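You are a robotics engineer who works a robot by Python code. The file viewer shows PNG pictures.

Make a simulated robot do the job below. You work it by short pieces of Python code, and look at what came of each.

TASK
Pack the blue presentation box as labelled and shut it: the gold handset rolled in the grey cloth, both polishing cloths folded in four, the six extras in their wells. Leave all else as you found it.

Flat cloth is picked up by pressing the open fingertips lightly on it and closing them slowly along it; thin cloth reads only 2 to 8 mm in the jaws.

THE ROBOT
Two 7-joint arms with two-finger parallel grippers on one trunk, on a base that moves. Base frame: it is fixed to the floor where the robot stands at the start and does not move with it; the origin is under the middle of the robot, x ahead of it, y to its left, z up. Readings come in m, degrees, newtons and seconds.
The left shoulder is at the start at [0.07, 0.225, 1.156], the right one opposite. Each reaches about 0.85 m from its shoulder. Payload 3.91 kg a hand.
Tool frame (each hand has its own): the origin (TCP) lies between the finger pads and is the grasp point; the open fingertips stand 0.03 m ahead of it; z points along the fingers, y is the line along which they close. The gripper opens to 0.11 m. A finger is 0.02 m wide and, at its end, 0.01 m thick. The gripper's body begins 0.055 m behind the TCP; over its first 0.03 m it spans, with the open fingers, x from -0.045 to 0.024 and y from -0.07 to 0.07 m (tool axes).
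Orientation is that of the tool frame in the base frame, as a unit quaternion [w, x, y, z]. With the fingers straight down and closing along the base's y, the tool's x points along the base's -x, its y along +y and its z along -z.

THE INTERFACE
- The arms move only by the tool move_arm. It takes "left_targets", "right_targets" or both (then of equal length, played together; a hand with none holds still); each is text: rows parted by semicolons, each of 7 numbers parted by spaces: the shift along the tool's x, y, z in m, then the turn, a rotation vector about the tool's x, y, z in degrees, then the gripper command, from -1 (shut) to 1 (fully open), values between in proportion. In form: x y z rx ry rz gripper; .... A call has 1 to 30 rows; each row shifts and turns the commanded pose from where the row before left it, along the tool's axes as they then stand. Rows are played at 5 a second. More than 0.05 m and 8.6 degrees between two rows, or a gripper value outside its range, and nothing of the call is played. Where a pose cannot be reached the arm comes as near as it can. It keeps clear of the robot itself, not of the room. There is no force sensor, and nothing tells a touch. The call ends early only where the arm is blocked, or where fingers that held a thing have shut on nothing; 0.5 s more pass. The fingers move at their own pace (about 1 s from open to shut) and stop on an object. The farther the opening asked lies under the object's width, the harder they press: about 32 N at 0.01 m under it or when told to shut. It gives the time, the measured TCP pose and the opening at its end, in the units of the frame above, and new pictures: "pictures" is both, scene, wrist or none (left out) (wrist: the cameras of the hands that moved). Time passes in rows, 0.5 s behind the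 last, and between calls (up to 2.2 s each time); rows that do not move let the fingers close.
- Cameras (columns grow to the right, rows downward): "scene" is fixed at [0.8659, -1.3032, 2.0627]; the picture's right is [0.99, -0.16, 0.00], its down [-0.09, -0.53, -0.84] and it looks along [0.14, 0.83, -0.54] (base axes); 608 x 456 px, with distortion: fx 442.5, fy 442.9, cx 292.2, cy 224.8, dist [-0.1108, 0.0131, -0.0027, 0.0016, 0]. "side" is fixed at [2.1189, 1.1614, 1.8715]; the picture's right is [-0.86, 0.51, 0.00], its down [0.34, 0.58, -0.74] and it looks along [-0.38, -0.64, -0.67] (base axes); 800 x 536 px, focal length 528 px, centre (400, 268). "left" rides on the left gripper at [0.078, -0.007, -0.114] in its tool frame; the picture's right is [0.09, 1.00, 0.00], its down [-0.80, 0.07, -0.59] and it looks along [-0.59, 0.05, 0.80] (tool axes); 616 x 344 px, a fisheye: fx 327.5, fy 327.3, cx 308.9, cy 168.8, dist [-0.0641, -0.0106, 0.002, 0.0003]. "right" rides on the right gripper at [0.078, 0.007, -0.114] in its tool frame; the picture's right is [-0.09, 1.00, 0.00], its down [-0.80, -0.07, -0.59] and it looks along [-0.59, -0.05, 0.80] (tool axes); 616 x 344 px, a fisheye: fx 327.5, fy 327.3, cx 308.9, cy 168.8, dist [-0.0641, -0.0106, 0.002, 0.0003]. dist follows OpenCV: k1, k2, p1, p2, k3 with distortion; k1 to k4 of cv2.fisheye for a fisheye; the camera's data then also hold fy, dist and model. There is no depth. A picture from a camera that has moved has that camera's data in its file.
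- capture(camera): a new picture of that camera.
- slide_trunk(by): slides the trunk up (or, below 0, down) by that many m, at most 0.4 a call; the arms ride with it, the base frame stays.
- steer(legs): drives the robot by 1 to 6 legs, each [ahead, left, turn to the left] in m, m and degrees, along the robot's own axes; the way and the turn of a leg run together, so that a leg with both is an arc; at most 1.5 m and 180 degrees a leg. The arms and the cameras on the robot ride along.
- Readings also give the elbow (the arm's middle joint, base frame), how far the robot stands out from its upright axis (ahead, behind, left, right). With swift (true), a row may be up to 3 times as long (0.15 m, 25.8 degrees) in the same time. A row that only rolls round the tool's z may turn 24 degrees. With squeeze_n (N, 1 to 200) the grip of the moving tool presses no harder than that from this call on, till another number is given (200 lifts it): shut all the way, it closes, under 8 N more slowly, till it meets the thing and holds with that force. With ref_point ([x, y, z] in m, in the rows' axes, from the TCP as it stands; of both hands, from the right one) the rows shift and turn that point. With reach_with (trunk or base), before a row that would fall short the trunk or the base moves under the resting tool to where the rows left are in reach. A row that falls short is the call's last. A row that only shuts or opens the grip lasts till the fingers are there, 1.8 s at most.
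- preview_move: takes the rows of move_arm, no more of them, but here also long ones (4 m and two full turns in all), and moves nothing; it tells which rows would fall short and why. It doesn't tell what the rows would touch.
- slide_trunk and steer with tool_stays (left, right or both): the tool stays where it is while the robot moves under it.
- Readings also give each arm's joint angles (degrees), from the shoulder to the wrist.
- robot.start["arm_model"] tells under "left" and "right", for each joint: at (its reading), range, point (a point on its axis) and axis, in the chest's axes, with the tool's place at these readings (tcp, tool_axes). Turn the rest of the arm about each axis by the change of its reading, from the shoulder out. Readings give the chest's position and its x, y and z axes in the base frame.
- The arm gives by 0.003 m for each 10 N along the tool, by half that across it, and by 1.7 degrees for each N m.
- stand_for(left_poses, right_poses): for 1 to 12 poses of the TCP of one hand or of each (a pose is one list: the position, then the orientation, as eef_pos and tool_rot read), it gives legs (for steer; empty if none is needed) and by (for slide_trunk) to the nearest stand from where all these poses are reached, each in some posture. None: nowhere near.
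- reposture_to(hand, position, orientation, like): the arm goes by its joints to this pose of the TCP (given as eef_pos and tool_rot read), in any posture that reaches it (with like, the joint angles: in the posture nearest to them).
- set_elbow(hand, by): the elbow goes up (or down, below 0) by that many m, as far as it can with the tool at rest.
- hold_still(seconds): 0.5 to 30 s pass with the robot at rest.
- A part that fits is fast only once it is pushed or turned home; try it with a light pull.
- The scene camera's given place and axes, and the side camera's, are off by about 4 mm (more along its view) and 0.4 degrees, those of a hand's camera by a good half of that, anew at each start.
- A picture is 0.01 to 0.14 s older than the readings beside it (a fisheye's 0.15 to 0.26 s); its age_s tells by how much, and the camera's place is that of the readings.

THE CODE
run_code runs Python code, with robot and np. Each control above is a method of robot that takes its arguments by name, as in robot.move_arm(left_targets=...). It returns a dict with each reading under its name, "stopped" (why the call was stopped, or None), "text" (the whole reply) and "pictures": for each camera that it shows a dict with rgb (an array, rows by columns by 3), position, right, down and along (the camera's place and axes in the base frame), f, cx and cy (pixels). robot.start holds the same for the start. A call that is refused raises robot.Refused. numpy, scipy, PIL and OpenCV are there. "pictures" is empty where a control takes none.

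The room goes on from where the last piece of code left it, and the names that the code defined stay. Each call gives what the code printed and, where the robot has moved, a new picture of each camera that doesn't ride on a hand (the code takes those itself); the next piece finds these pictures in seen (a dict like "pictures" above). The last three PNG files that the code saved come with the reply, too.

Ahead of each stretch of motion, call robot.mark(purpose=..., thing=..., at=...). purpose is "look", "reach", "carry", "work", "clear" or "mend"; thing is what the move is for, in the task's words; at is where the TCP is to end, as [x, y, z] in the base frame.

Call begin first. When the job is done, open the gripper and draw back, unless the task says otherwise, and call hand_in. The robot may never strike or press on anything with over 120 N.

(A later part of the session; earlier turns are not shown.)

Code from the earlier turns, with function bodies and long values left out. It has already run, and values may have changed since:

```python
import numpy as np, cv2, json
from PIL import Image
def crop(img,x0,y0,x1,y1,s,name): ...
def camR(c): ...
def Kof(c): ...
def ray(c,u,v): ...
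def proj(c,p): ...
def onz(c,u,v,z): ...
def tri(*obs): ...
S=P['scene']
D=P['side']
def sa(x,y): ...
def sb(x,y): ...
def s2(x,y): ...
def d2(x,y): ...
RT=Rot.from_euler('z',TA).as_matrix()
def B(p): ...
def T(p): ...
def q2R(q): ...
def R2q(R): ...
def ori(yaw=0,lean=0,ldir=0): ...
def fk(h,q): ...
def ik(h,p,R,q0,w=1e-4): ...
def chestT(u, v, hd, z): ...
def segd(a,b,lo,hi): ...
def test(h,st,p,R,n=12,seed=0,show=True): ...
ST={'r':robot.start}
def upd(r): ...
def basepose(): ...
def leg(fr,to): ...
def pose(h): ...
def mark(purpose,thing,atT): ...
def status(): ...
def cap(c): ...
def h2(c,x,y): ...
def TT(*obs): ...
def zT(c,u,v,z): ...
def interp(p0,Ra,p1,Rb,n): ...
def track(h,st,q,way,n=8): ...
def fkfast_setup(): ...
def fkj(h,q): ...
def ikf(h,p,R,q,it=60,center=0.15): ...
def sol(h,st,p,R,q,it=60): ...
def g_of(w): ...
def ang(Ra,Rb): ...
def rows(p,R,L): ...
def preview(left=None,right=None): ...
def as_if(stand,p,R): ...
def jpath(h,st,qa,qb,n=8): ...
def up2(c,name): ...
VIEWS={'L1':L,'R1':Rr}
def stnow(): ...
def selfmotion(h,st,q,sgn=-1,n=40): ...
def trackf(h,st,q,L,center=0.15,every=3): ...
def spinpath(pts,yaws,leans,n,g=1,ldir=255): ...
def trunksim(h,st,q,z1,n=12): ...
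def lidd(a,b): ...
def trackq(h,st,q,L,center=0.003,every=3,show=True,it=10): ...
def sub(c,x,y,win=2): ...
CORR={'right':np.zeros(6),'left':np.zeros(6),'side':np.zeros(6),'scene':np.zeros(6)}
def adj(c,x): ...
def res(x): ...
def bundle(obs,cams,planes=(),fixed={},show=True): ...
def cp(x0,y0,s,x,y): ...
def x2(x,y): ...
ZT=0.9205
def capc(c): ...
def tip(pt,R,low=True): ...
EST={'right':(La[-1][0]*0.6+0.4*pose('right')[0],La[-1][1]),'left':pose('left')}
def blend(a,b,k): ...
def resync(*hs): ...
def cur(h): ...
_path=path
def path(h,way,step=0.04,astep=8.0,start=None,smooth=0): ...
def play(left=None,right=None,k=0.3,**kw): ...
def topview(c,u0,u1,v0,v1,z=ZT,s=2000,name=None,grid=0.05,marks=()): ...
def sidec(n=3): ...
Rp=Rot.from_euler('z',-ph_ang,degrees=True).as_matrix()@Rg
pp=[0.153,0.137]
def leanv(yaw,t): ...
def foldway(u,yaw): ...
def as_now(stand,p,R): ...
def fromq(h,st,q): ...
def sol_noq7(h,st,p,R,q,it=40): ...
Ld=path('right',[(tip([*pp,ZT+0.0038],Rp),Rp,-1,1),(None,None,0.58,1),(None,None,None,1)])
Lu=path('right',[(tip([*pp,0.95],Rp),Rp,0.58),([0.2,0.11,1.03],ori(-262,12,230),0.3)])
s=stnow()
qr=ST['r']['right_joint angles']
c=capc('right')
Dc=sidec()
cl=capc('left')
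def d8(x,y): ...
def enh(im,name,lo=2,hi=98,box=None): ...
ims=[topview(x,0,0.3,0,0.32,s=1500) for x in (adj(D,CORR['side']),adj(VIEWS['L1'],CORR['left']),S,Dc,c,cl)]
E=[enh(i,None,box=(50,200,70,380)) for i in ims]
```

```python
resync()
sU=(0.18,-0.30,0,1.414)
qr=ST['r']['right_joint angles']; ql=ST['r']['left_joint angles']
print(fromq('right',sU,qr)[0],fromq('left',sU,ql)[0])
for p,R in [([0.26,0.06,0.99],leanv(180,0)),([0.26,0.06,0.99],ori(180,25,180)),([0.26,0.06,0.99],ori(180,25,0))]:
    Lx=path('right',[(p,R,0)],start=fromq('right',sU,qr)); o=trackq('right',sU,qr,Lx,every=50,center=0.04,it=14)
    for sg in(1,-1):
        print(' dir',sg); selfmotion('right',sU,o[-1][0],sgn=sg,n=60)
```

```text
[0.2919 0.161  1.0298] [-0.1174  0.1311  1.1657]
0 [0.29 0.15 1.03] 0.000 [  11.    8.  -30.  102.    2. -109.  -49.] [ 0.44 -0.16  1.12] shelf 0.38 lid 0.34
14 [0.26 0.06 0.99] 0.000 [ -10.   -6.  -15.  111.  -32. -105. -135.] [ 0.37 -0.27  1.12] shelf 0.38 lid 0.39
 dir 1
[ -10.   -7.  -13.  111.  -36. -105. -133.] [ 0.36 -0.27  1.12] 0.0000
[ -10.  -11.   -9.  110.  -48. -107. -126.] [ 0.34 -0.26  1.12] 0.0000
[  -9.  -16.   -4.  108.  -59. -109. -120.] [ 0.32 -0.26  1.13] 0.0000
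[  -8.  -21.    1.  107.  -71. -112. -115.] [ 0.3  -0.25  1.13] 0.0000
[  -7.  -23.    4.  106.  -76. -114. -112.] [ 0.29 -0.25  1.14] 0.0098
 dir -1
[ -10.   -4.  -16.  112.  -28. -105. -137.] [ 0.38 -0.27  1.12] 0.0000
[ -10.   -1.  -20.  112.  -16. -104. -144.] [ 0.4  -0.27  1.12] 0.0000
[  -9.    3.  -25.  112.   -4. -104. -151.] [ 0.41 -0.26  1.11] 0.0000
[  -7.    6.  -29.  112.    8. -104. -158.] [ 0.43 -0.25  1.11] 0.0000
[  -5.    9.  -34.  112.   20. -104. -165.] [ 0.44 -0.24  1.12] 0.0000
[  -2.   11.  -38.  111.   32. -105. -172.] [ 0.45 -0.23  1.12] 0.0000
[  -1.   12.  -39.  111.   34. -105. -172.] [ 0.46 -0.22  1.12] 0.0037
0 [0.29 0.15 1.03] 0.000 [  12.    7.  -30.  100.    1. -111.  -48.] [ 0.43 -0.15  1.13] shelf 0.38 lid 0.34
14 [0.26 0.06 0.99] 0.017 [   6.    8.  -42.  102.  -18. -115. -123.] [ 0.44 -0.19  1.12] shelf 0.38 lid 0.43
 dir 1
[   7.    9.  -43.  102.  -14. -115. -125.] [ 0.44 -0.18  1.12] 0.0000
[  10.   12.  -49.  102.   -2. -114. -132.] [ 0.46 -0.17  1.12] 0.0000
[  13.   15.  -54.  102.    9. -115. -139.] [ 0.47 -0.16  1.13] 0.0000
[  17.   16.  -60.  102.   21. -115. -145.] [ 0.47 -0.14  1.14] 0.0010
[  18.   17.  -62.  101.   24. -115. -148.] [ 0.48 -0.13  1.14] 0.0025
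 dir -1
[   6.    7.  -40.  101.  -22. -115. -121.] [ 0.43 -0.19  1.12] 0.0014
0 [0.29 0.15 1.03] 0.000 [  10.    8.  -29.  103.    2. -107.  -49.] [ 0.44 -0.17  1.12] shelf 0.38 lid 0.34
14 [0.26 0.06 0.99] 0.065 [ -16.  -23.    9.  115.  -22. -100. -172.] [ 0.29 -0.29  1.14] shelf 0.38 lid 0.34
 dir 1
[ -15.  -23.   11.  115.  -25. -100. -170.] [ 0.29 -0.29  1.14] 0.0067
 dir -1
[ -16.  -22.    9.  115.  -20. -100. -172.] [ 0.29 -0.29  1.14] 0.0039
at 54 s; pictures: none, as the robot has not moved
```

```python
for p,R in [([0.27,0.05,1.10],leanv(180,-5)),([0.30,0.10,1.06],leanv(180,-10))]:
    q,e,pts=sol('right',sU,p,R,[100,45,-120,120,-60,0,10]); print(p,'%.3f'%e,q.round(0),pts[3].round(2)); jpath('right',sU,qr,q)
for p,R in [([0.05,0.05,1.14],leanv(180,-5))]:
    q,e,pts=sol('left',sU,p,R,[100,45,-120,120,-60,0,10]); print(p,'%.3f'%e,q.round(0),pts[3].round(2)); jpath('left',sU,ql,q)
def foldway(u,yaw):
    W=[]
    for v,z,t in [(0.03,0.95,-20),(0.03,0.922,-20),(0.06,0.99,-5),(0.12,0.99,15),(0.165,0.94,30),(0.2,0.99,15),(0.29,0.95,0),(0.29,0.922,0),(0.24,1.03,-10),(0.15,1.03,-25),(0.08,0.93,-40)]:
        R=leanv(yaw,t); W.append((tip([u,v,z],R),R,0))
    return W
for z in(1.30,):
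  for h,u in(('left',0.06),('right',0.24)):
    st=(0.18,-0.30,0,z); q,e,pts=sol(h,st,[u,0.04,1.02],leanv(180,-10),[100,45,-120,120,-60,0,10]); print(h,z)
    o=trackq(h,st,q,path(h,foldway(u,180),start=fromq(h,st,q)),every=3,center=0.04,it=14)
```

```text
[0.27, 0.05, 1.1] 0.000 [ 104.   29. -115.  125.  -68.   -5.    4.] [0.53 0.03 1.47]
   0.00 tcp [0.29 0.16 1.03] z [ 0.2   0.07 -0.98] wr [0.25 0.15 1.22] elb [ 0.44 -0.15  1.13]
   0.12 tcp [0.22 0.23 1.11] z [ 0.11  0.49 -0.86] wr [0.2  0.13 1.27] elb [ 0.45 -0.1   1.15]
   0.25 tcp [0.14 0.24 1.19] z [-0.1   0.74 -0.66] wr [0.16 0.1  1.31] elb [ 0.46 -0.05  1.18]
   0.38 tcp [0.07 0.22 1.23] z [-0.36  0.78 -0.5 ] wr [0.14 0.07 1.32] elb [ 0.47 -0.01  1.22]
   0.50 tcp [0.03 0.17 1.23] z [-0.57  0.67 -0.48] wr [0.14 0.04 1.32] elb [0.48 0.02 1.27]
   0.62 tcp [0.03 0.12 1.2 ] z [-0.64  0.5  -0.59] wr [0.15 0.02 1.31] elb [0.49 0.04 1.32]
   0.75 tcp [0.07 0.08 1.15] z [-0.55  0.33 -0.77] wr [0.18 0.02 1.29] elb [0.51 0.05 1.37]
   0.88 tcp [0.16 0.06 1.11] z [-0.31  0.21 -0.93] wr [0.22 0.02 1.29] elb [0.52 0.04 1.42]
   1.00 tcp [0.27 0.05 1.1 ] z [-0.    0.09 -1.  ] wr [0.27 0.03 1.29] elb [0.53 0.03 1.47]
[0.3, 0.1, 1.06] 0.000 [  92.   36. -112.  117.  -69.  -17.  -11.] [0.57 0.02 1.42]
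   0.00 tcp [0.29 0.16 1.03] z [ 0.2   0.07 -0.98] wr [0.25 0.15 1.22] elb [ 0.44 -0.15  1.13]
   0.12 tcp [0.24 0.22 1.09] z [ 0.16  0.44 -0.88] wr [0.21 0.14 1.26] elb [ 0.45 -0.1   1.15]
   0.25 tcp [0.18 0.24 1.14] z [ 0.01  0.68 -0.73] wr [0.18 0.11 1.28] elb [ 0.47 -0.06  1.17]
   0.38 tcp [0.12 0.24 1.17] z [-0.19  0.77 -0.61] wr [0.16 0.09 1.29] elb [ 0.48 -0.03  1.21]
   0.50 tcp [0.09 0.21 1.17] z [-0.36  0.73 -0.58] wr [0.16 0.07 1.28] elb [ 0.5  -0.    1.25]
   0.62 tcp [0.09 0.18 1.14] z [-0.44  0.61 -0.65] wr [0.18 0.06 1.26] elb [0.52 0.02 1.29]
   0.75 tcp [0.13 0.15 1.1 ] z [-0.4   0.47 -0.79] wr [0.21 0.06 1.25] elb [0.53 0.03 1.33]
   0.88 tcp [0.21 0.12 1.07] z [-0.23  0.33 -0.91] wr [0.25 0.06 1.25] elb [0.55 0.03 1.37]
   1.00 tcp [0.3  0.1  1.06] z [-0.    0.17 -0.98] wr [0.3  0.07 1.25] elb [0.57 0.02 1.42]
[0.05, 0.05, 1.14] 0.000 [ 111.   39. -115.  131.  -71.    0.   -0.] [-0.22 -0.    1.5 ]
   0.00 tcp [-0.12  0.13  1.17] z [-0.  0. -1.] wr [-0.12  0.13  1.36] elb [-0.26 -0.09  1.56]
   0.12 tcp [-0.19  0.11  1.18] z [ 0.03  0.08 -1.  ] wr [-0.2   0.1   1.37] elb [-0.3  -0.16  1.55]
   0.25 tcp [-0.21  0.09  1.16] z [ 0.14  0.13 -0.98] wr [-0.23  0.06  1.35] elb [-0.33 -0.21  1.51]
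   0.38 tcp [-0.16  0.08  1.14] z [ 0.29  0.14 -0.94] wr [-0.22  0.05  1.32] elb [-0.34 -0.23  1.45]
   0.50 tcp [-0.08  0.08  1.13] z [ 0.44  0.12 -0.89] wr [-0.17  0.06  1.3 ] elb [-0.34 -0.2   1.39]
   0.62 tcp [0.   0.07 1.13] z [ 0.51  0.05 -0.86] wr [-0.09  0.07  1.3 ] elb [-0.33 -0.15  1.36]
   0.75 tcp [0.07 0.06 1.14] z [ 0.46 -0.02 -0.89] wr [-0.02  0.06  1.31] elb [-0.3  -0.08  1.37]
   0.88 tcp [0.08 0.04 1.14] z [ 0.28 -0.03 -0.96] wr [0.03 0.05 1.32] elb [-0.26 -0.03  1.42]
   1.00 tcp [0.05 0.05 1.14] z [ 0.    0.09 -1.  ] wr [0.05 0.03 1.33] elb [-0.22 -0.    1.5 ]
left 1.3
0 [0.06 0.03 1.  ] 0.000 [ 108.   34. -118.  137.  -69.  -17.    9.] [-0.2   0.01  1.37] shelf 0.74 lid 0.58
3 [0.06 0.05 0.99] 0.000 [ 105.   35. -118.  133.  -68.  -16.    4.] [-0.2   0.02  1.36] shelf 0.75 lid 0.57
6 [0.06 0.1  1.02] 0.000 [ 108.   32. -115.  110.  -72.   17.  -14.] [-0.19  0.02  1.37] shelf 0.74 lid 0.52
9 [0.06 0.17 0.97] 0.000 [  99.    7. -131.   63.  -79.   49.  -43.] [-0.07  0.06  1.33] shelf 0.72 lid 0.44
12 [0.06 0.23 1.01] 0.000 [ 105.   15. -125.   74.  -70.   31.  -33.] [-0.11  0.05  1.37] shelf 0.72 lid 0.46
15 [0.06 0.29 0.95] 0.000 [  97.   11. -125.   61.  -63.   21.  -37.] [-0.09  0.06  1.32] shelf 0.74 lid 0.46
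18 [0.06 0.24 1.06] 0.000 [ 110.   26. -115.   92.  -69.    9.  -25.] [-0.16  0.03  1.39] shelf 0.73 lid 0.48
21 [0.06 0.15 1.06] 0.000 [ 113.   37. -114.  125.  -70.  -15.   -4.] [-0.21  0.    1.39] shelf 0.74 lid 0.54
24 [0.06 0.09 0.98] 0.000 [ 101.   30. -123.  134.  -70.  -47.   13.] [-0.18  0.03  1.34] shelf 0.75 lid 0.57
25 [0.06 0.07 0.96] 0.000 [  95.   24. -127.  133.  -76.  -58.   23.] [-0.15  0.05  1.31] shelf 0.75 lid 0.58
right 1.3
0 [0.24 0.03 1.  ] 0.000 [ 110.   17. -117.  131.  -67.  -13.   20.] [0.48 0.04 1.39] shelf 0.31 lid 0.40
3 [0.24 0.05 0.99] 0.000 [ 108.   19. -119.  127.  -65.  -11.   14.] [0.49 0.04 1.38] shelf 0.30 lid 0.39
6 [0.24 0.1  1.02] 0.000 [ 109.   20. -116.  106.  -68.   21.   -7.] [0.49 0.04 1.39] shelf 0.30 lid 0.37
9 [0.24 0.17 0.97] 0.000 [  99.   -3. -134.   59.  -74.   56.  -36.] [0.38 0.06 1.33] shelf 0.40 lid 0.29
12 [0.24 0.23 1.01] 0.000 [ 105.    5. -125.   69.  -69.   35.  -28.] [0.42 0.06 1.37] shelf 0.37 lid 0.30
15 [0.24 0.29 0.95] 0.000 [  96.    2. -126.   55.  -62.   25.  -32.] [0.4  0.07 1.32] shelf 0.40 lid 0.28
18 [0.24 0.24 1.06] 0.000 [ 110.   16. -115.   87.  -69.   11.  -20.] [0.47 0.04 1.39] shelf 0.32 lid 0.32
21 [0.24 0.15 1.06] 0.000 [ 114.   23. -113.  120.  -70.  -12.    5.] [0.5  0.03 1.41] shelf 0.28 lid 0.40
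24 [0.24 0.09 0.98] 0.000 [ 105.   10. -123.  128.  -73.  -39.   28.] [0.44 0.06 1.37] shelf 0.35 lid 0.38
25 [0.24 0.07 0.96] 0.000 [ 100.    2. -128.  127.  -78.  -46.   40.] [0.4  0.06 1.34] shelf 0.40 lid 0.37
at 54 s; pictures: none, as the robot has not moved
```

```python
def repost(h,p,R,like):
    q,e,pts=sol(h,stnow(),p,R,like)
    try:
        r=upd(robot.reposture_to(hand=h,position=[float(x) for x in B(p)],orientation=R2q(RT@R),like=[float(x) for x in q])); 
    except robot.Refused as ex:
        print('REFUSED',ex); return None
    EST[h]=blend((np.array(p,float),R),pose(h),0.3); print(h,pose(h)[0],r[h+'_joint angles'],T(r[h+'_elbow']),r['clock']); return r
mark('reach','grey cloth',[0.25,0.03,0.95])
r=upd(robot.steer(legs=[leg(basepose(),(0.18,-0.30,90))])); resync(); status()
QU=[100,40,-118,120,-65,0,0]
r=repost('right',[0.31,0.10,1.06],leanv(180,-10),QU)
if r:
    mark('reach','grey cloth',[0.05,0.03,0.95])
    r=repost('left',[0.04,0.05,1.165],leanv(180,-5),QU)
```

```text
t 56.2 base [ 0.185 -0.295 90.2  ] chest z 1.4151
left [-0.1166  0.1408  1.1632] z [ 0.002 -0.004 -1.   ] x [ 0.01 -1.    0.  ] w 0.11 q [-39.7, 132.4, 26.9, 115.5, -57.6, 19.4, 145.5] elb [-0.26 -0.08  1.56]
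right [0.293  0.1708 1.0272] z [ 0.201  0.061 -0.978] x [ 0.91 -0.38  0.16] w 0.0714 q [12.4, 8.1, -30.6, 100.7, 4.0, -109.7, -43.0] elb [ 0.44 -0.14  1.13]
right [0.3105 0.0996 1.0599] [93.7, 37.7, -114.0, 120.4, -68.0, -18.4, -9.6] [0.5779 0.0229 1.424 ] 60.2
left [0.0401 0.0499 1.1647] [117.0, 42.7, -115.0, 136.0, -71.8, 4.1, 0.4] [-0.2308 -0.0173  1.514 ] 66.7
at 67 s; pictures: scene, side
```

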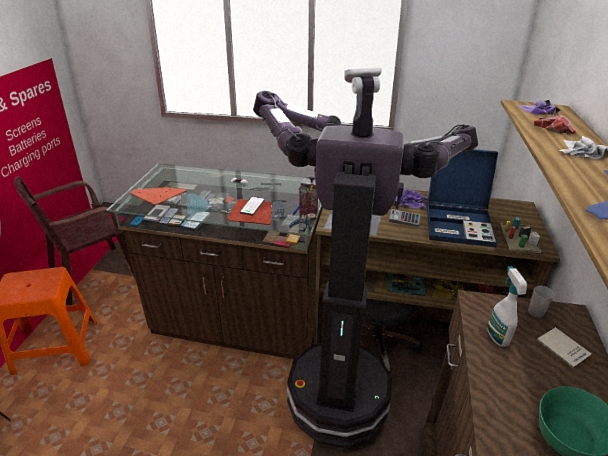

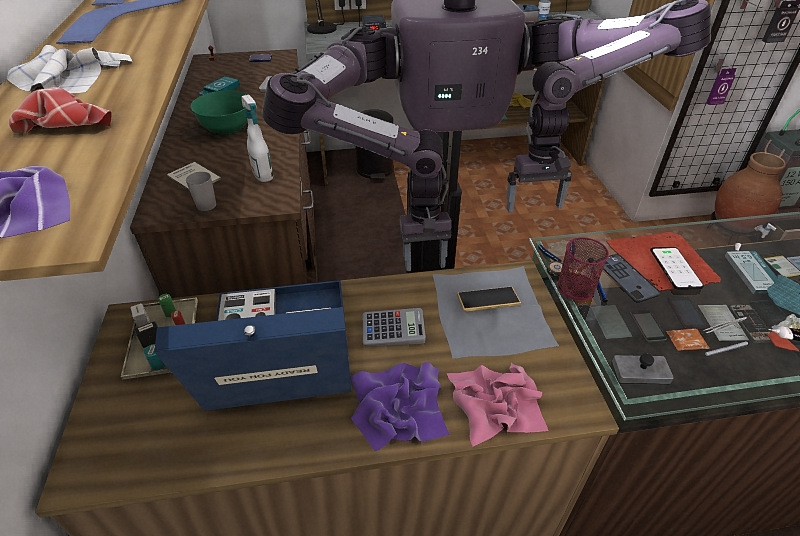

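```python
r=upd(robot.slide_trunk(by=-0.10,tool_stays='right')); resync('left'); status()
def tc(pt,R): return np.array(pt,float)-R@[0,0,0.03]
def both(WL,WR,step=0.04,astep=8.0,sl=None,sr=None):
    """synchronised two-hand path; waypoints (p,R,g[,n])"""
    a=sl or cur('left'); b=sr or cur('right'); LL=[];LR=[]
    for wl,wr in zip(WL,WR):
        n=max(len(_path('left',[wl],step,astep,a)),len(_path('right',[wr],step,astep,b)))
        x=_path('left',[tuple(wl[:3])+(n,)],step,astep,a); y=_path('right',[tuple(wr[:3])+(n,)],step,astep,b)
        LL+=x;LR+=y;a=x[-1];b=y[-1]
    return LL,LR
Rv0=leanv(180,0); g0=g_of(0.038)
def appr(u,v,R=Rv0,g=g0,zp=ZT): return [(tc([u,v,0.955],R),R,g),(tc([u,v,0.929],R),R,g,1),(tc([u,v,zp],R),R,g,2),(None,None,None,1)]
LL,LR=both(appr(0.057,0.028),appr(0.241,0.028))
WL=[(tc([0.068,0.028,ZT],Rv0),Rv0,-1,5)]; WR=[(tc([0.230,0.028,ZT],Rv0),Rv0,-1,5)]
CL,CR=both(WL,WR,sl=LL[-1],sr=LR[-1])
pv=preview(left=LL+CL,right=LR+CR)
if 'every row' in pv['text']:
    r=play(LL,LR,k=0,squeeze_n=25)
    c=capc('right'); cl=capc('left'); up2(c,'a.png'); up2(cl,'b.png'); crop(sidec()['rgb'],400,200,600,370,6,'c.png')
```

```text
t 68.8 base [ 0.185 -0.295 90.2  ] chest z 1.315
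left [0.0407 0.0499 1.0656] z [ 0.001  0.088 -0.996] x [-0.    1.    0.09] w 0.11 q [117.7, 42.4, -115.4, 136.0, -71.4, 4.5, 0.6] elb [-0.23 -0.02  1.42]
right [0.3103 0.1    1.0601] z [ 0.001  0.177 -0.984] x [-0.    0.98  0.18] w 0.0714 q [106.0, 40.1, -105.6, 127.2, -78.0, -3.7, -3.7] elb [0.59 0.01 1.38]
every row is in reach
left at [0.0563 0.0276 0.951 ] err [-0.0007 -0.0004  0.0005] 0.3deg w 0.0464 q [ 100   34 -124  127  -62   -9   -3] elb [-0.2   0.03  1.35]
right at [0.2412 0.0273 0.9517] err [ 0.0002 -0.0007  0.0012] 0.0deg w 0.0378 q [  97   20 -118  121  -65   -7    7] elb [0.5  0.06 1.34]
at 71 s; pictures: scene, side, a.png, b.png, c.png
```

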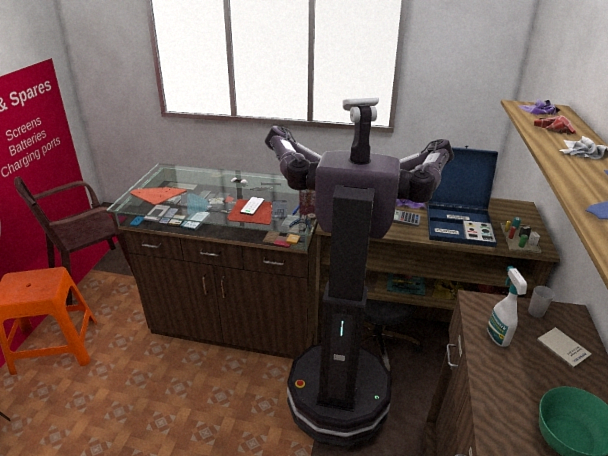

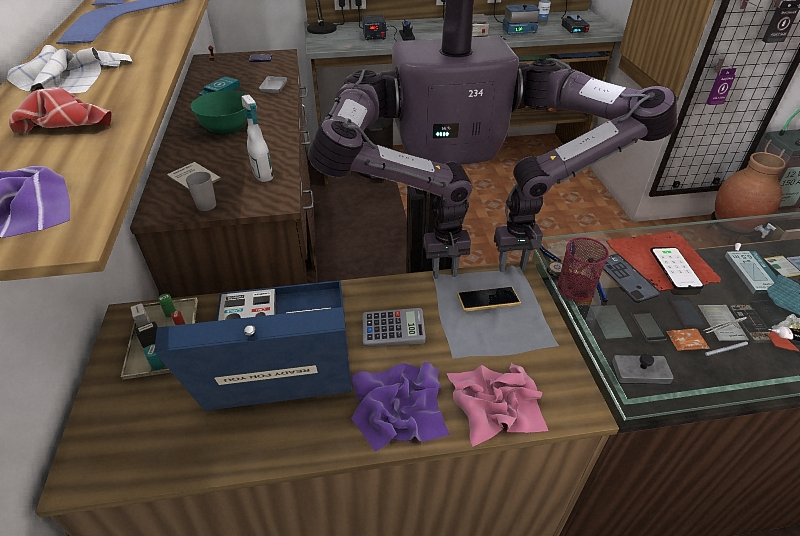

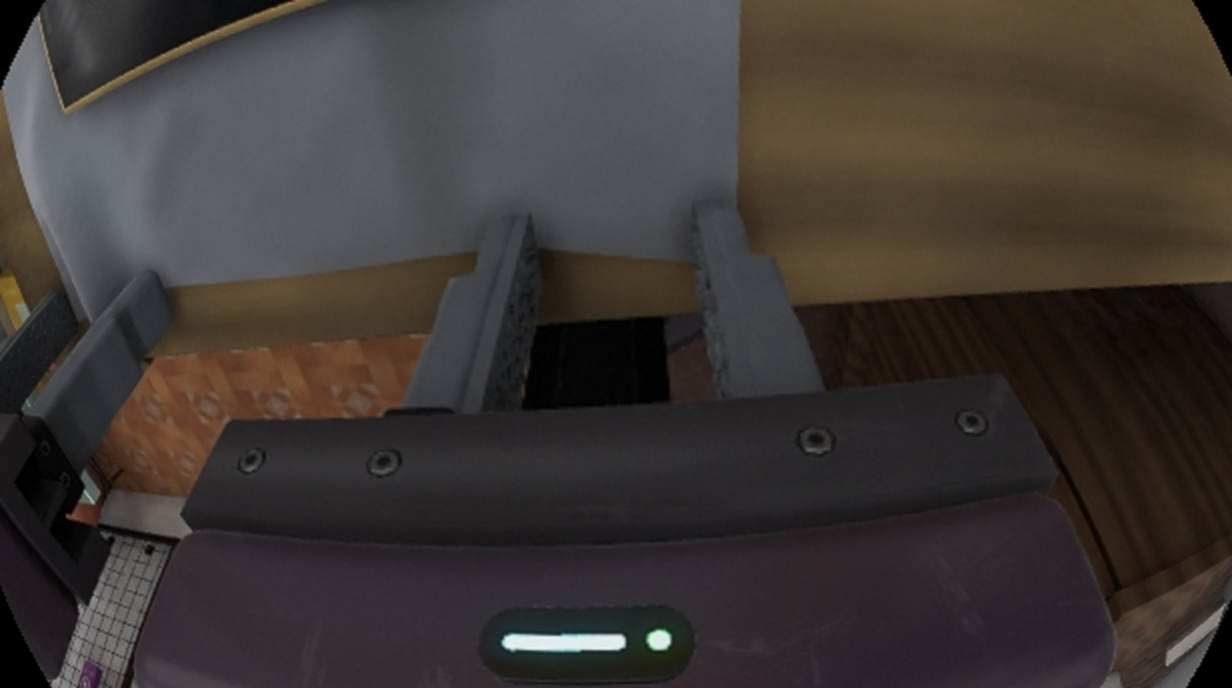

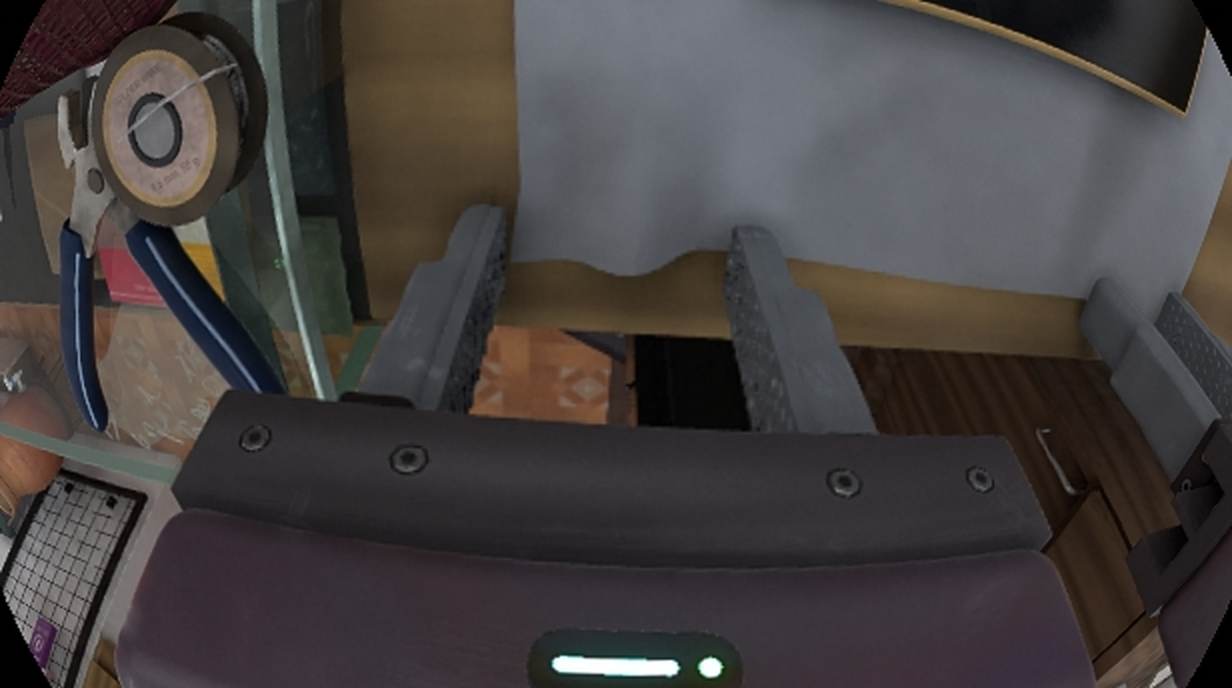

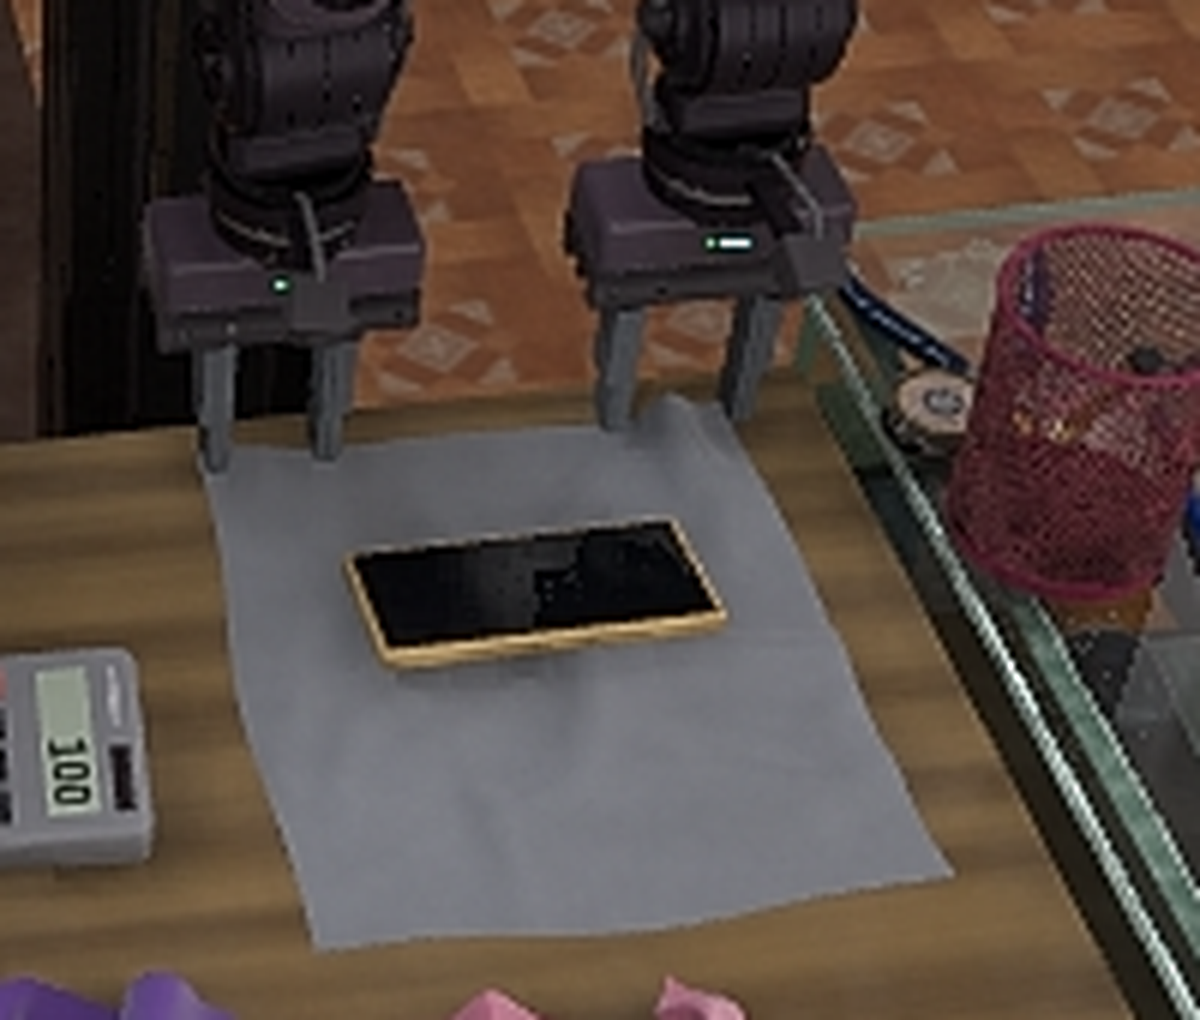

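```python
mark('work','grey cloth',[0.23,0.15,0.97])
WL=[(tc([0.066,0.028,ZT],Rv0),Rv0,-1,6),(None,None,None,3)]; WR=[(tc([0.231,0.028,ZT],Rv0),Rv0,-1,6),(None,None,None,3)]
r=play(*both(WL,WR),k=0)
c=capc('right'); cl=capc('left'); up2(c,'a.png'); up2(cl,'b.png'); crop(sidec()['rgb'],400,200,600,370,6,'c.png')
```

```text
left at [0.0652 0.0275 0.951 ] err [-0.0008 -0.0005  0.0005] 0.3deg w 0.002 q [ 100   32 -123  126  -63   -9   -1] elb [-0.19  0.03  1.35]
right at [0.2306 0.0282 0.9517] err [-0.0004  0.0002  0.0012] 0.3deg w 0.002 q [  96   18 -117  119  -65   -6    8] elb [0.49 0.06 1.34]
at 73 s; pictures: scene, side, a.png, b.png, c.png
```

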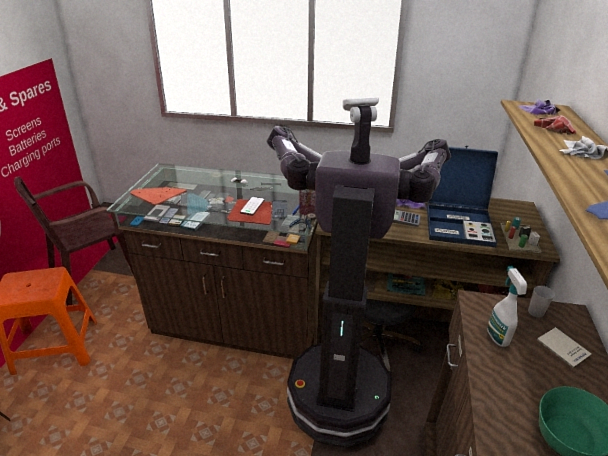

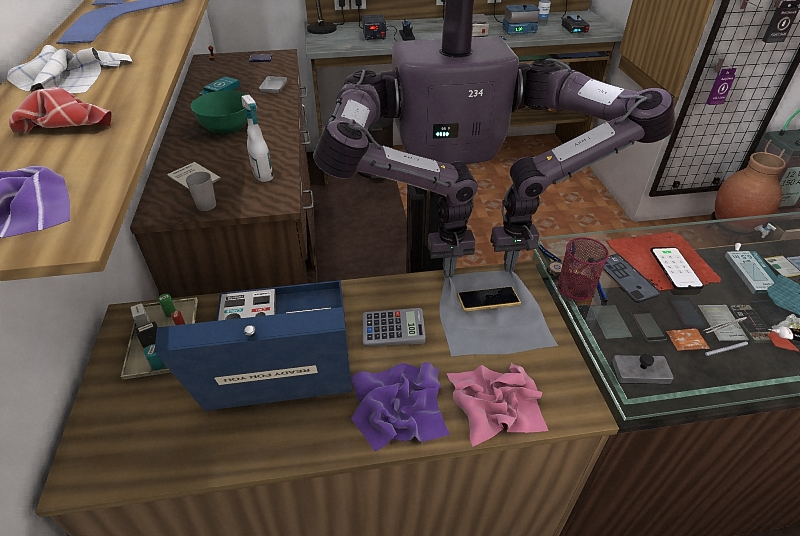

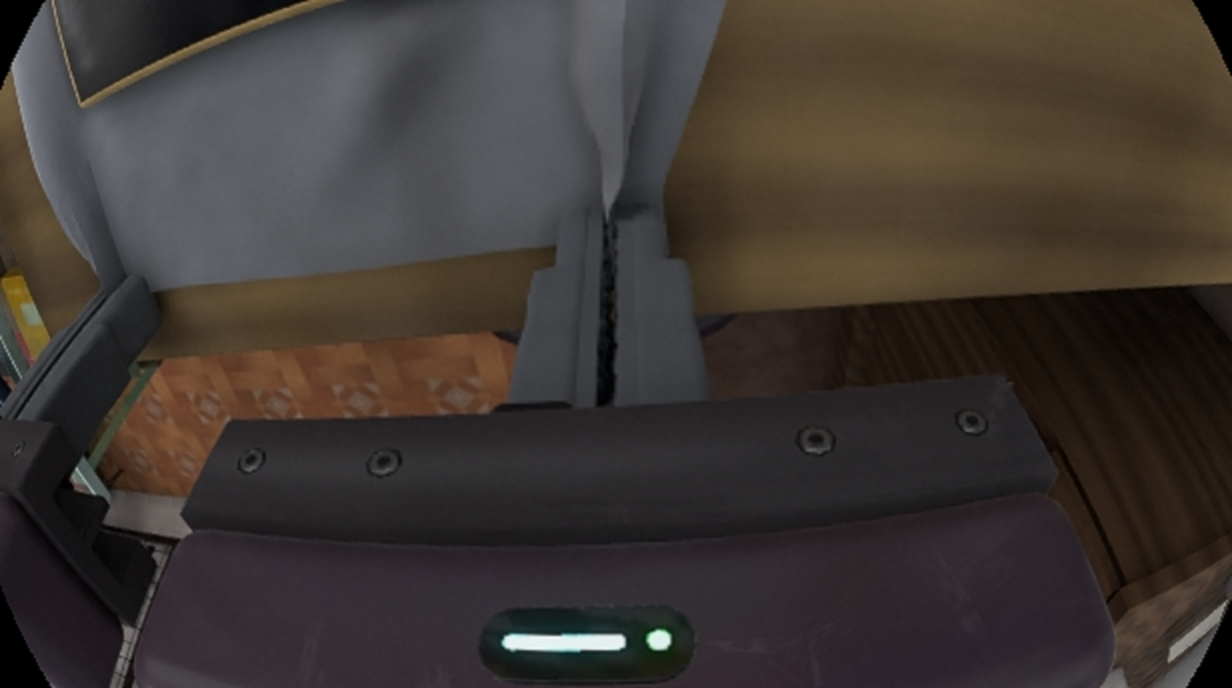

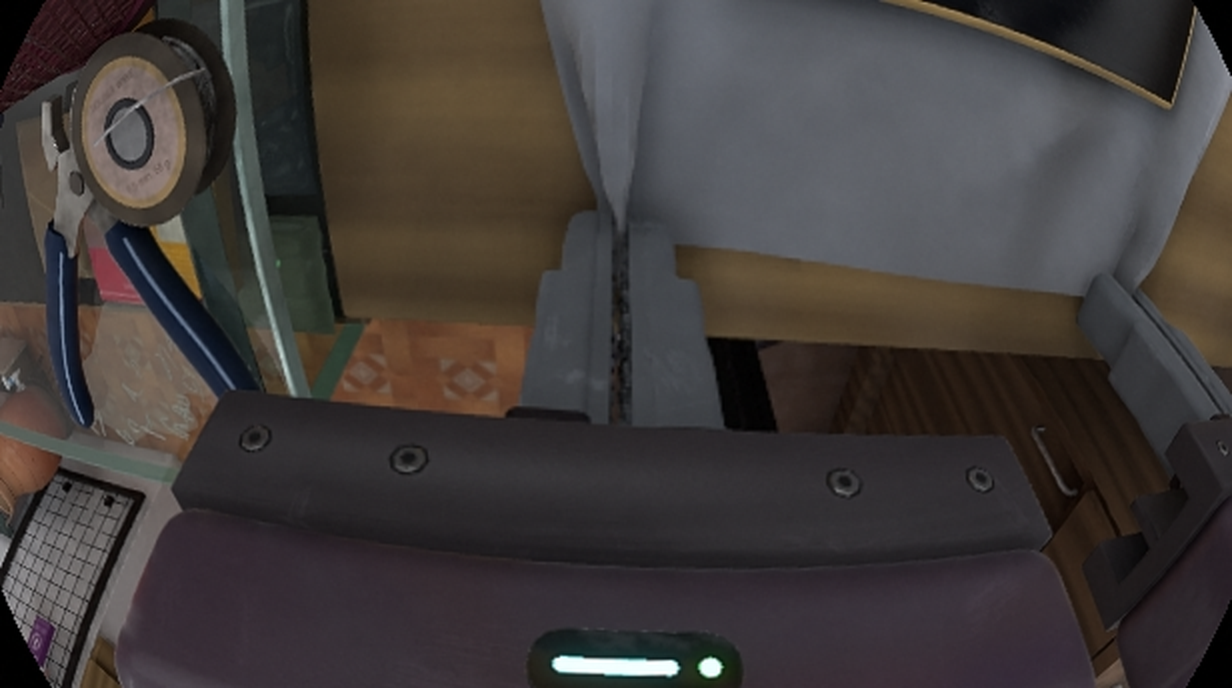

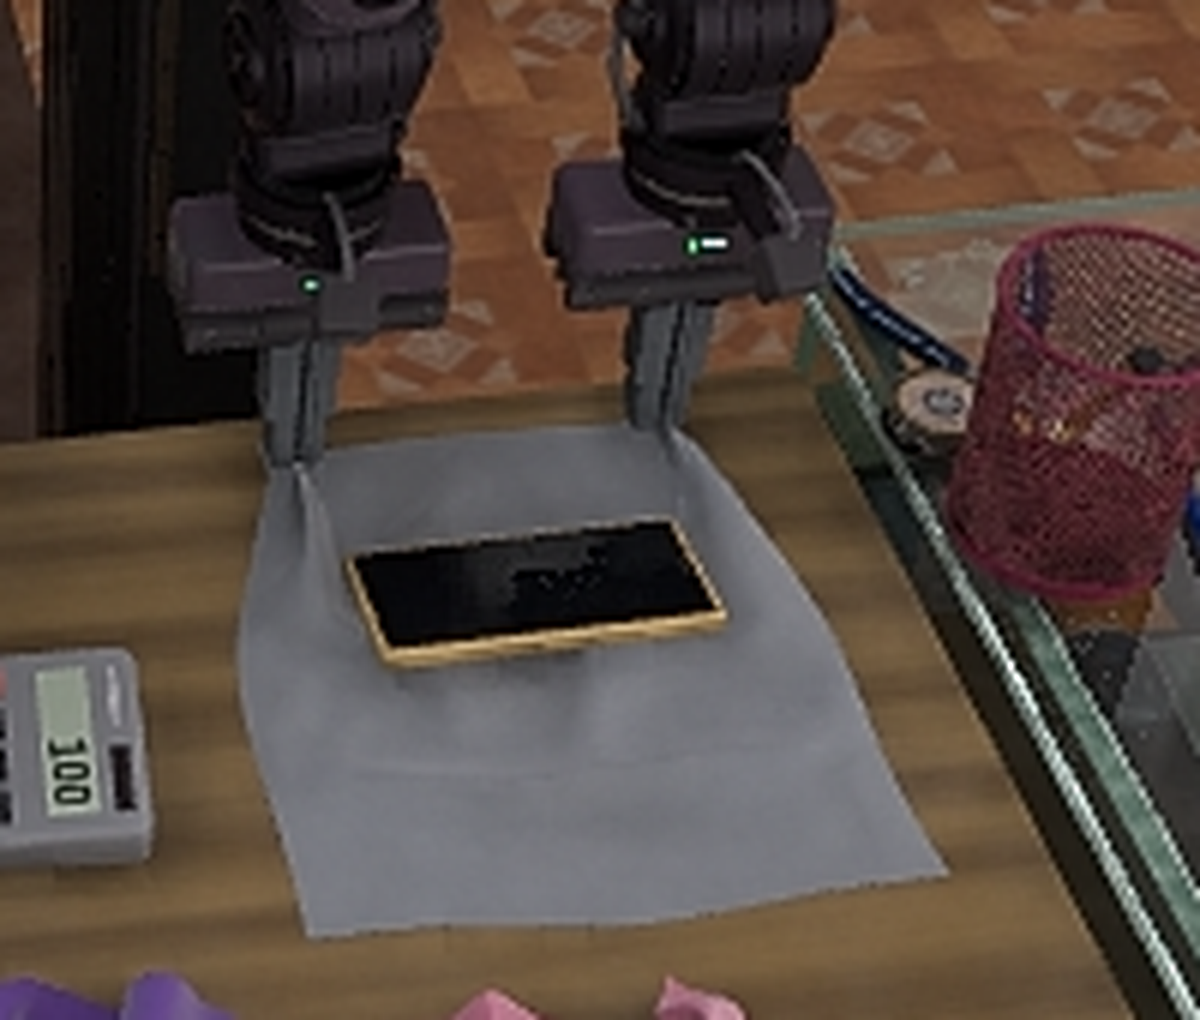

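```python
def arcway(u,pts,g=-1,yaw=180):
    W=[]
    for v,z,t in pts:
        R=leanv(yaw,t); W.append((tc([u,v,z],R),R,g,1))
    return W
th=np.radians(np.linspace(0,158,13)[1:]); pts=[(0.100-(0.071-0.005*min(1,a))*np.cos(a),0.9225+0.004*min(1,a)+0.066*np.sin(a),40*a/np.radians(158)) for a in th]
LL,LR=both(arcway(0.066,pts),arcway(0.231,pts))
pv=preview(left=LL,right=LR)
if 'every row' in pv['text']:
    r=play(LL[:7],LR[:7],k=0)
    c=capc('right'); cl=capc('left'); up2(c,'a.png'); up2(cl,'b.png'); crop(sidec()['rgb'],400,200,600,370,6,'c.png')
```

```text
left hand would fall short: row 12 (row 12: joint 3, 5 at its end (1 is at the shoulder); short by 0.008 m and 2.0 degrees; no clear posture reaches the last pose from here; it does with the base 0.1 m ahead and 0.0 to the left; it does with the tool turned by [13.0, 4.0, -7.0] degrees about the base axes; with reach_with the robot looks for a place from which the rows are in reach)
right hand would fall short: row 12 (row 12: joint 3 at its end (1 is at the shoulder); short by 0.013 m and 3.0 degrees; the last pose is in reach with the trunk moved by -0.1 m; with reach_with the robot looks for a place from which the rows are in reach)
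at 73 s; pictures: scene, side
```

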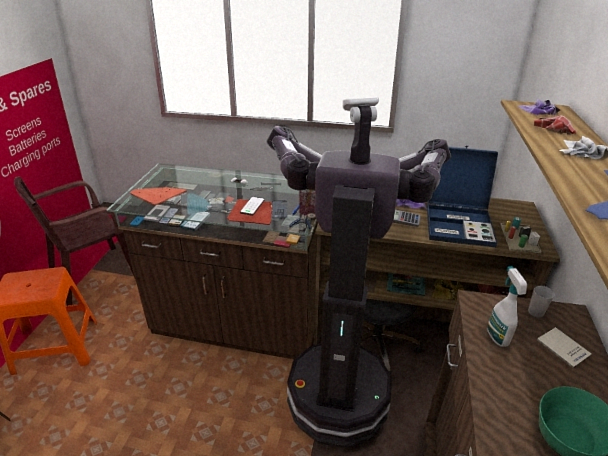

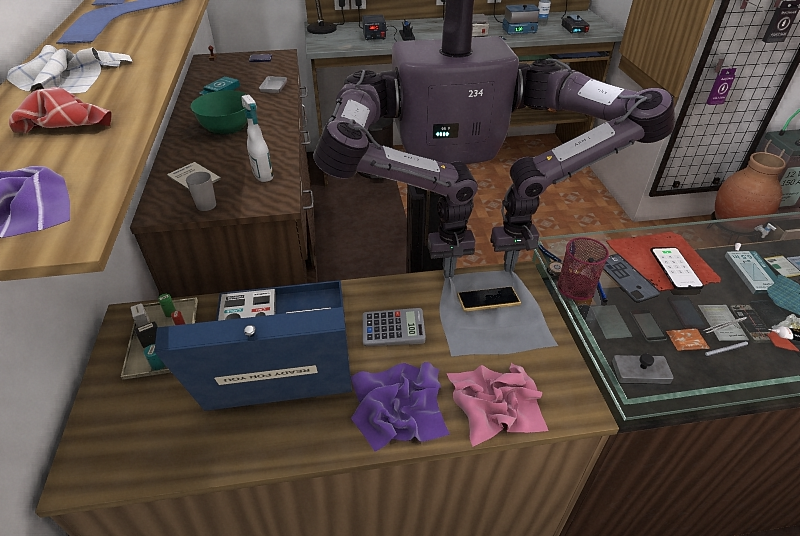

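```python
pts=[(v,z,t*32/40) for v,z,t in pts]
LL,LR=both(arcway(0.066,pts),arcway(0.231,pts))
pv=preview(left=LL,right=LR)
if 'every row' in pv['text']:
    r=play(LL[:8],LR[:8],k=0)
    c=capc('right'); cl=capc('left'); up2(c,'a.png'); up2(cl,'b.png'); crop(sidec()['rgb'],400,200,600,370,6,'c.png')
```

```text
every row is in reach
left at [0.0661 0.1291 1.0172] err [ 0.0001  0.0008 -0.0009] 0.4deg w 0.002 q [ 106   23 -121   94  -73   32  -24] elb [-0.14  0.05  1.38]
right at [0.231  0.1286 1.018 ] err [ 0.      0.0003 -0.0001] 0.3deg w 0.002 q [ 105   13 -119   89  -71   35  -16] elb [0.46 0.06 1.38]
at 75 s; pictures: scene, side, a.png, b.png, c.png
```

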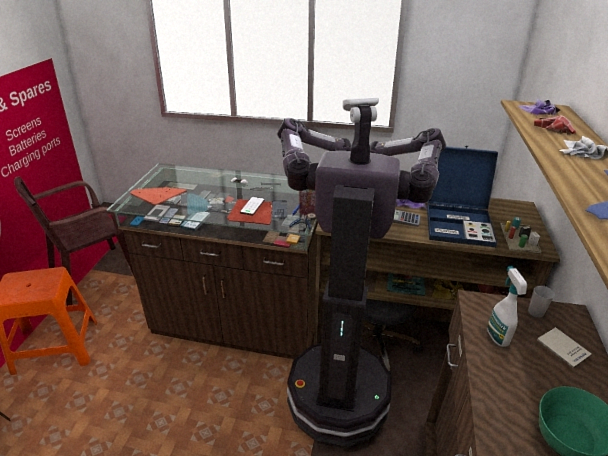

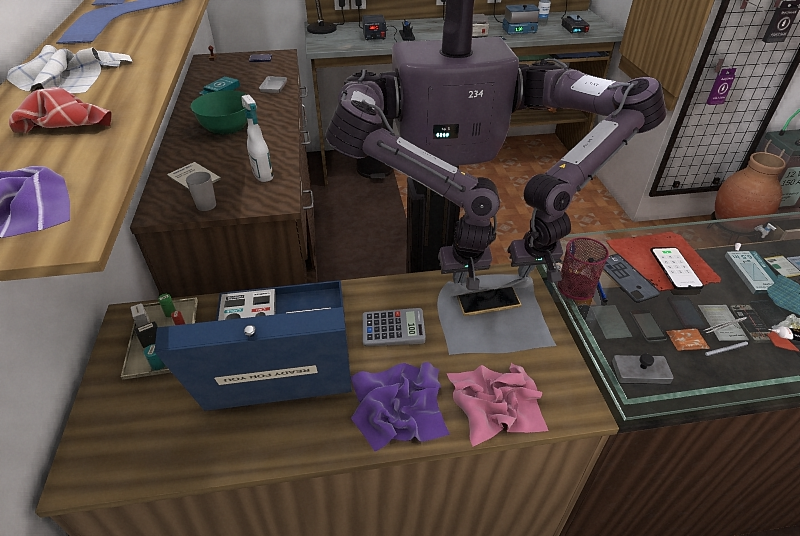

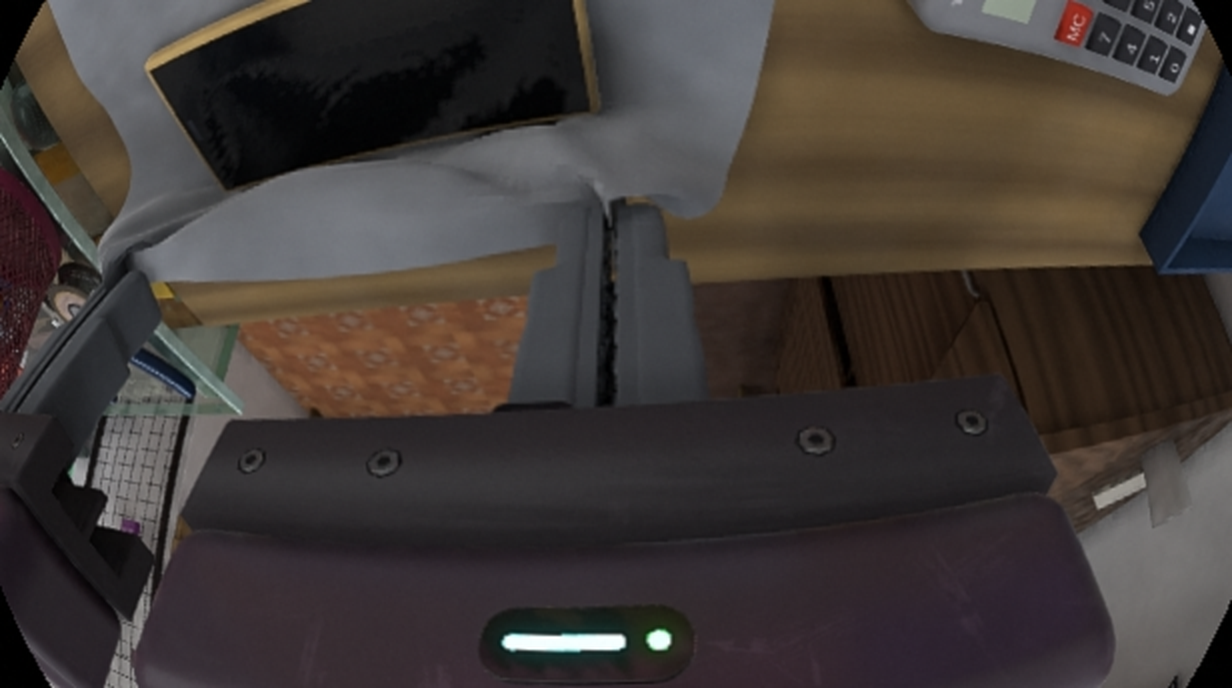

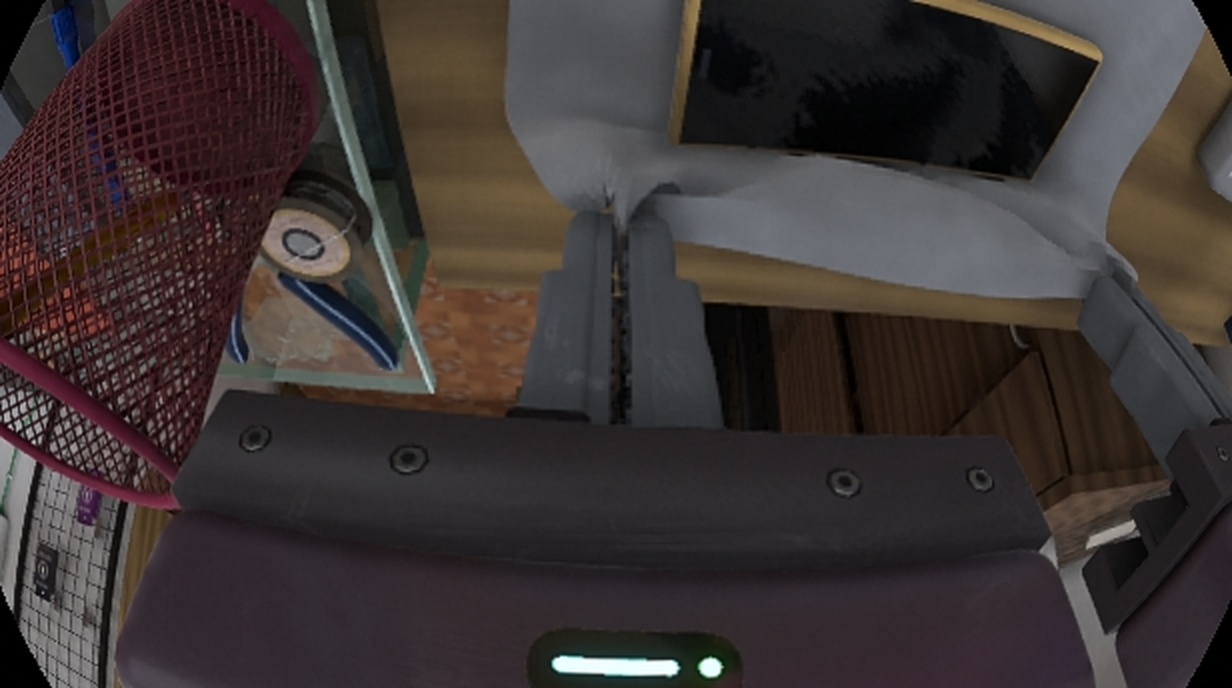

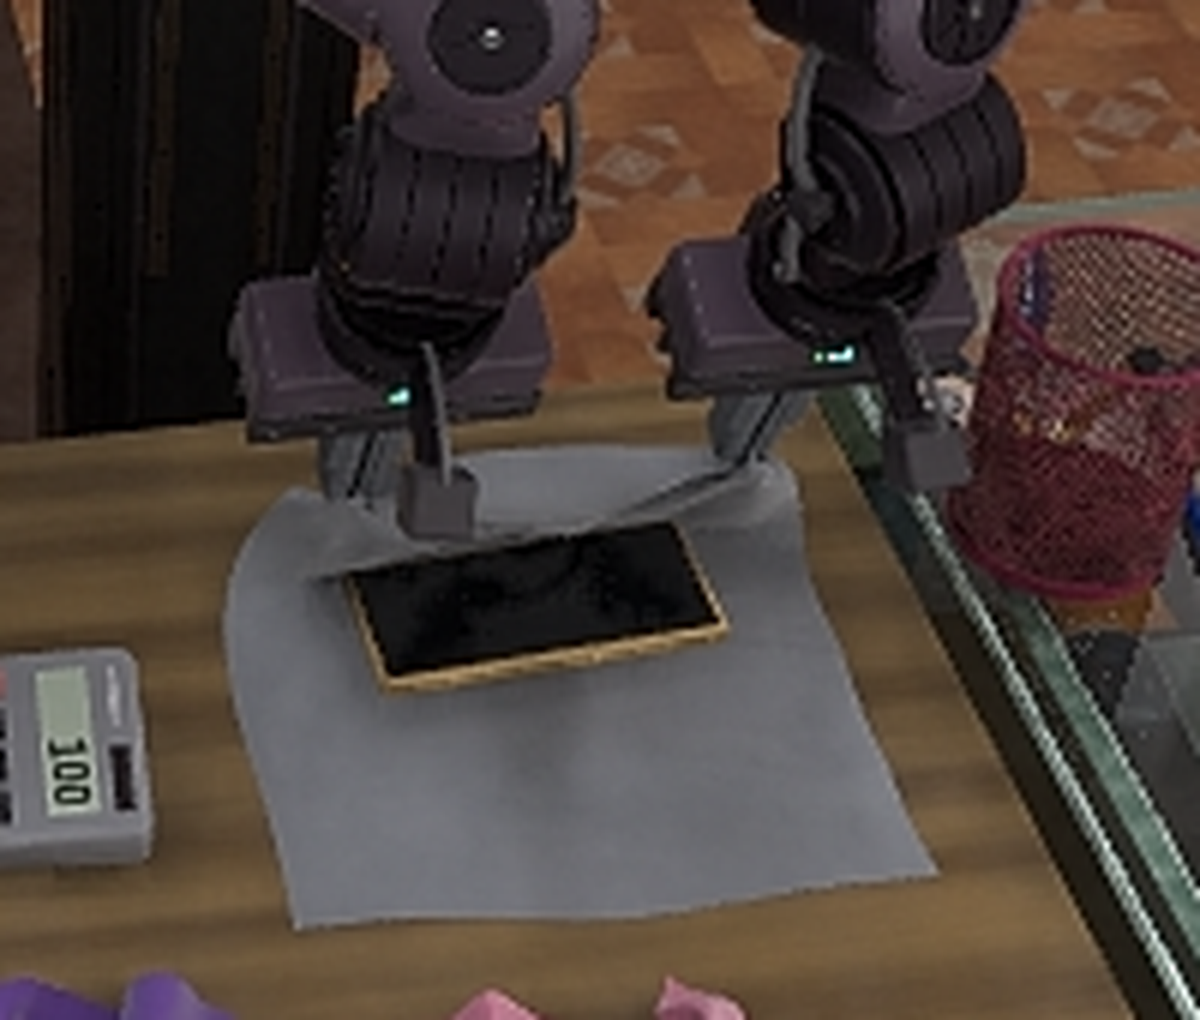

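```python
pts2=[(0.134,0.985,25),(0.148,0.975,28),(0.159,0.963,30),(0.166,0.952,32),(0.168,0.949,32)]
LL,LR=both(arcway(0.065,pts2),arcway(0.232,pts2))
pv=preview(left=LL,right=LR)
if 'every row' in pv['text']:
    r=play(LL,LR,k=0)
    c=capc('right'); cl=capc('left'); up2(c,'a.png'); up2(cl,'b.png'); crop(sidec()['rgb'],400,200,600,370,6,'c.png')
```

```text
left hand would fall short: row 4 (row 4: the arm would meet the other arm; short by 0.008 m and 1.0 degrees; another posture of the arm reaches the last pose; with reach_with the robot looks for a place from which the rows are in reach)
at 75 s; pictures: scene, side
```

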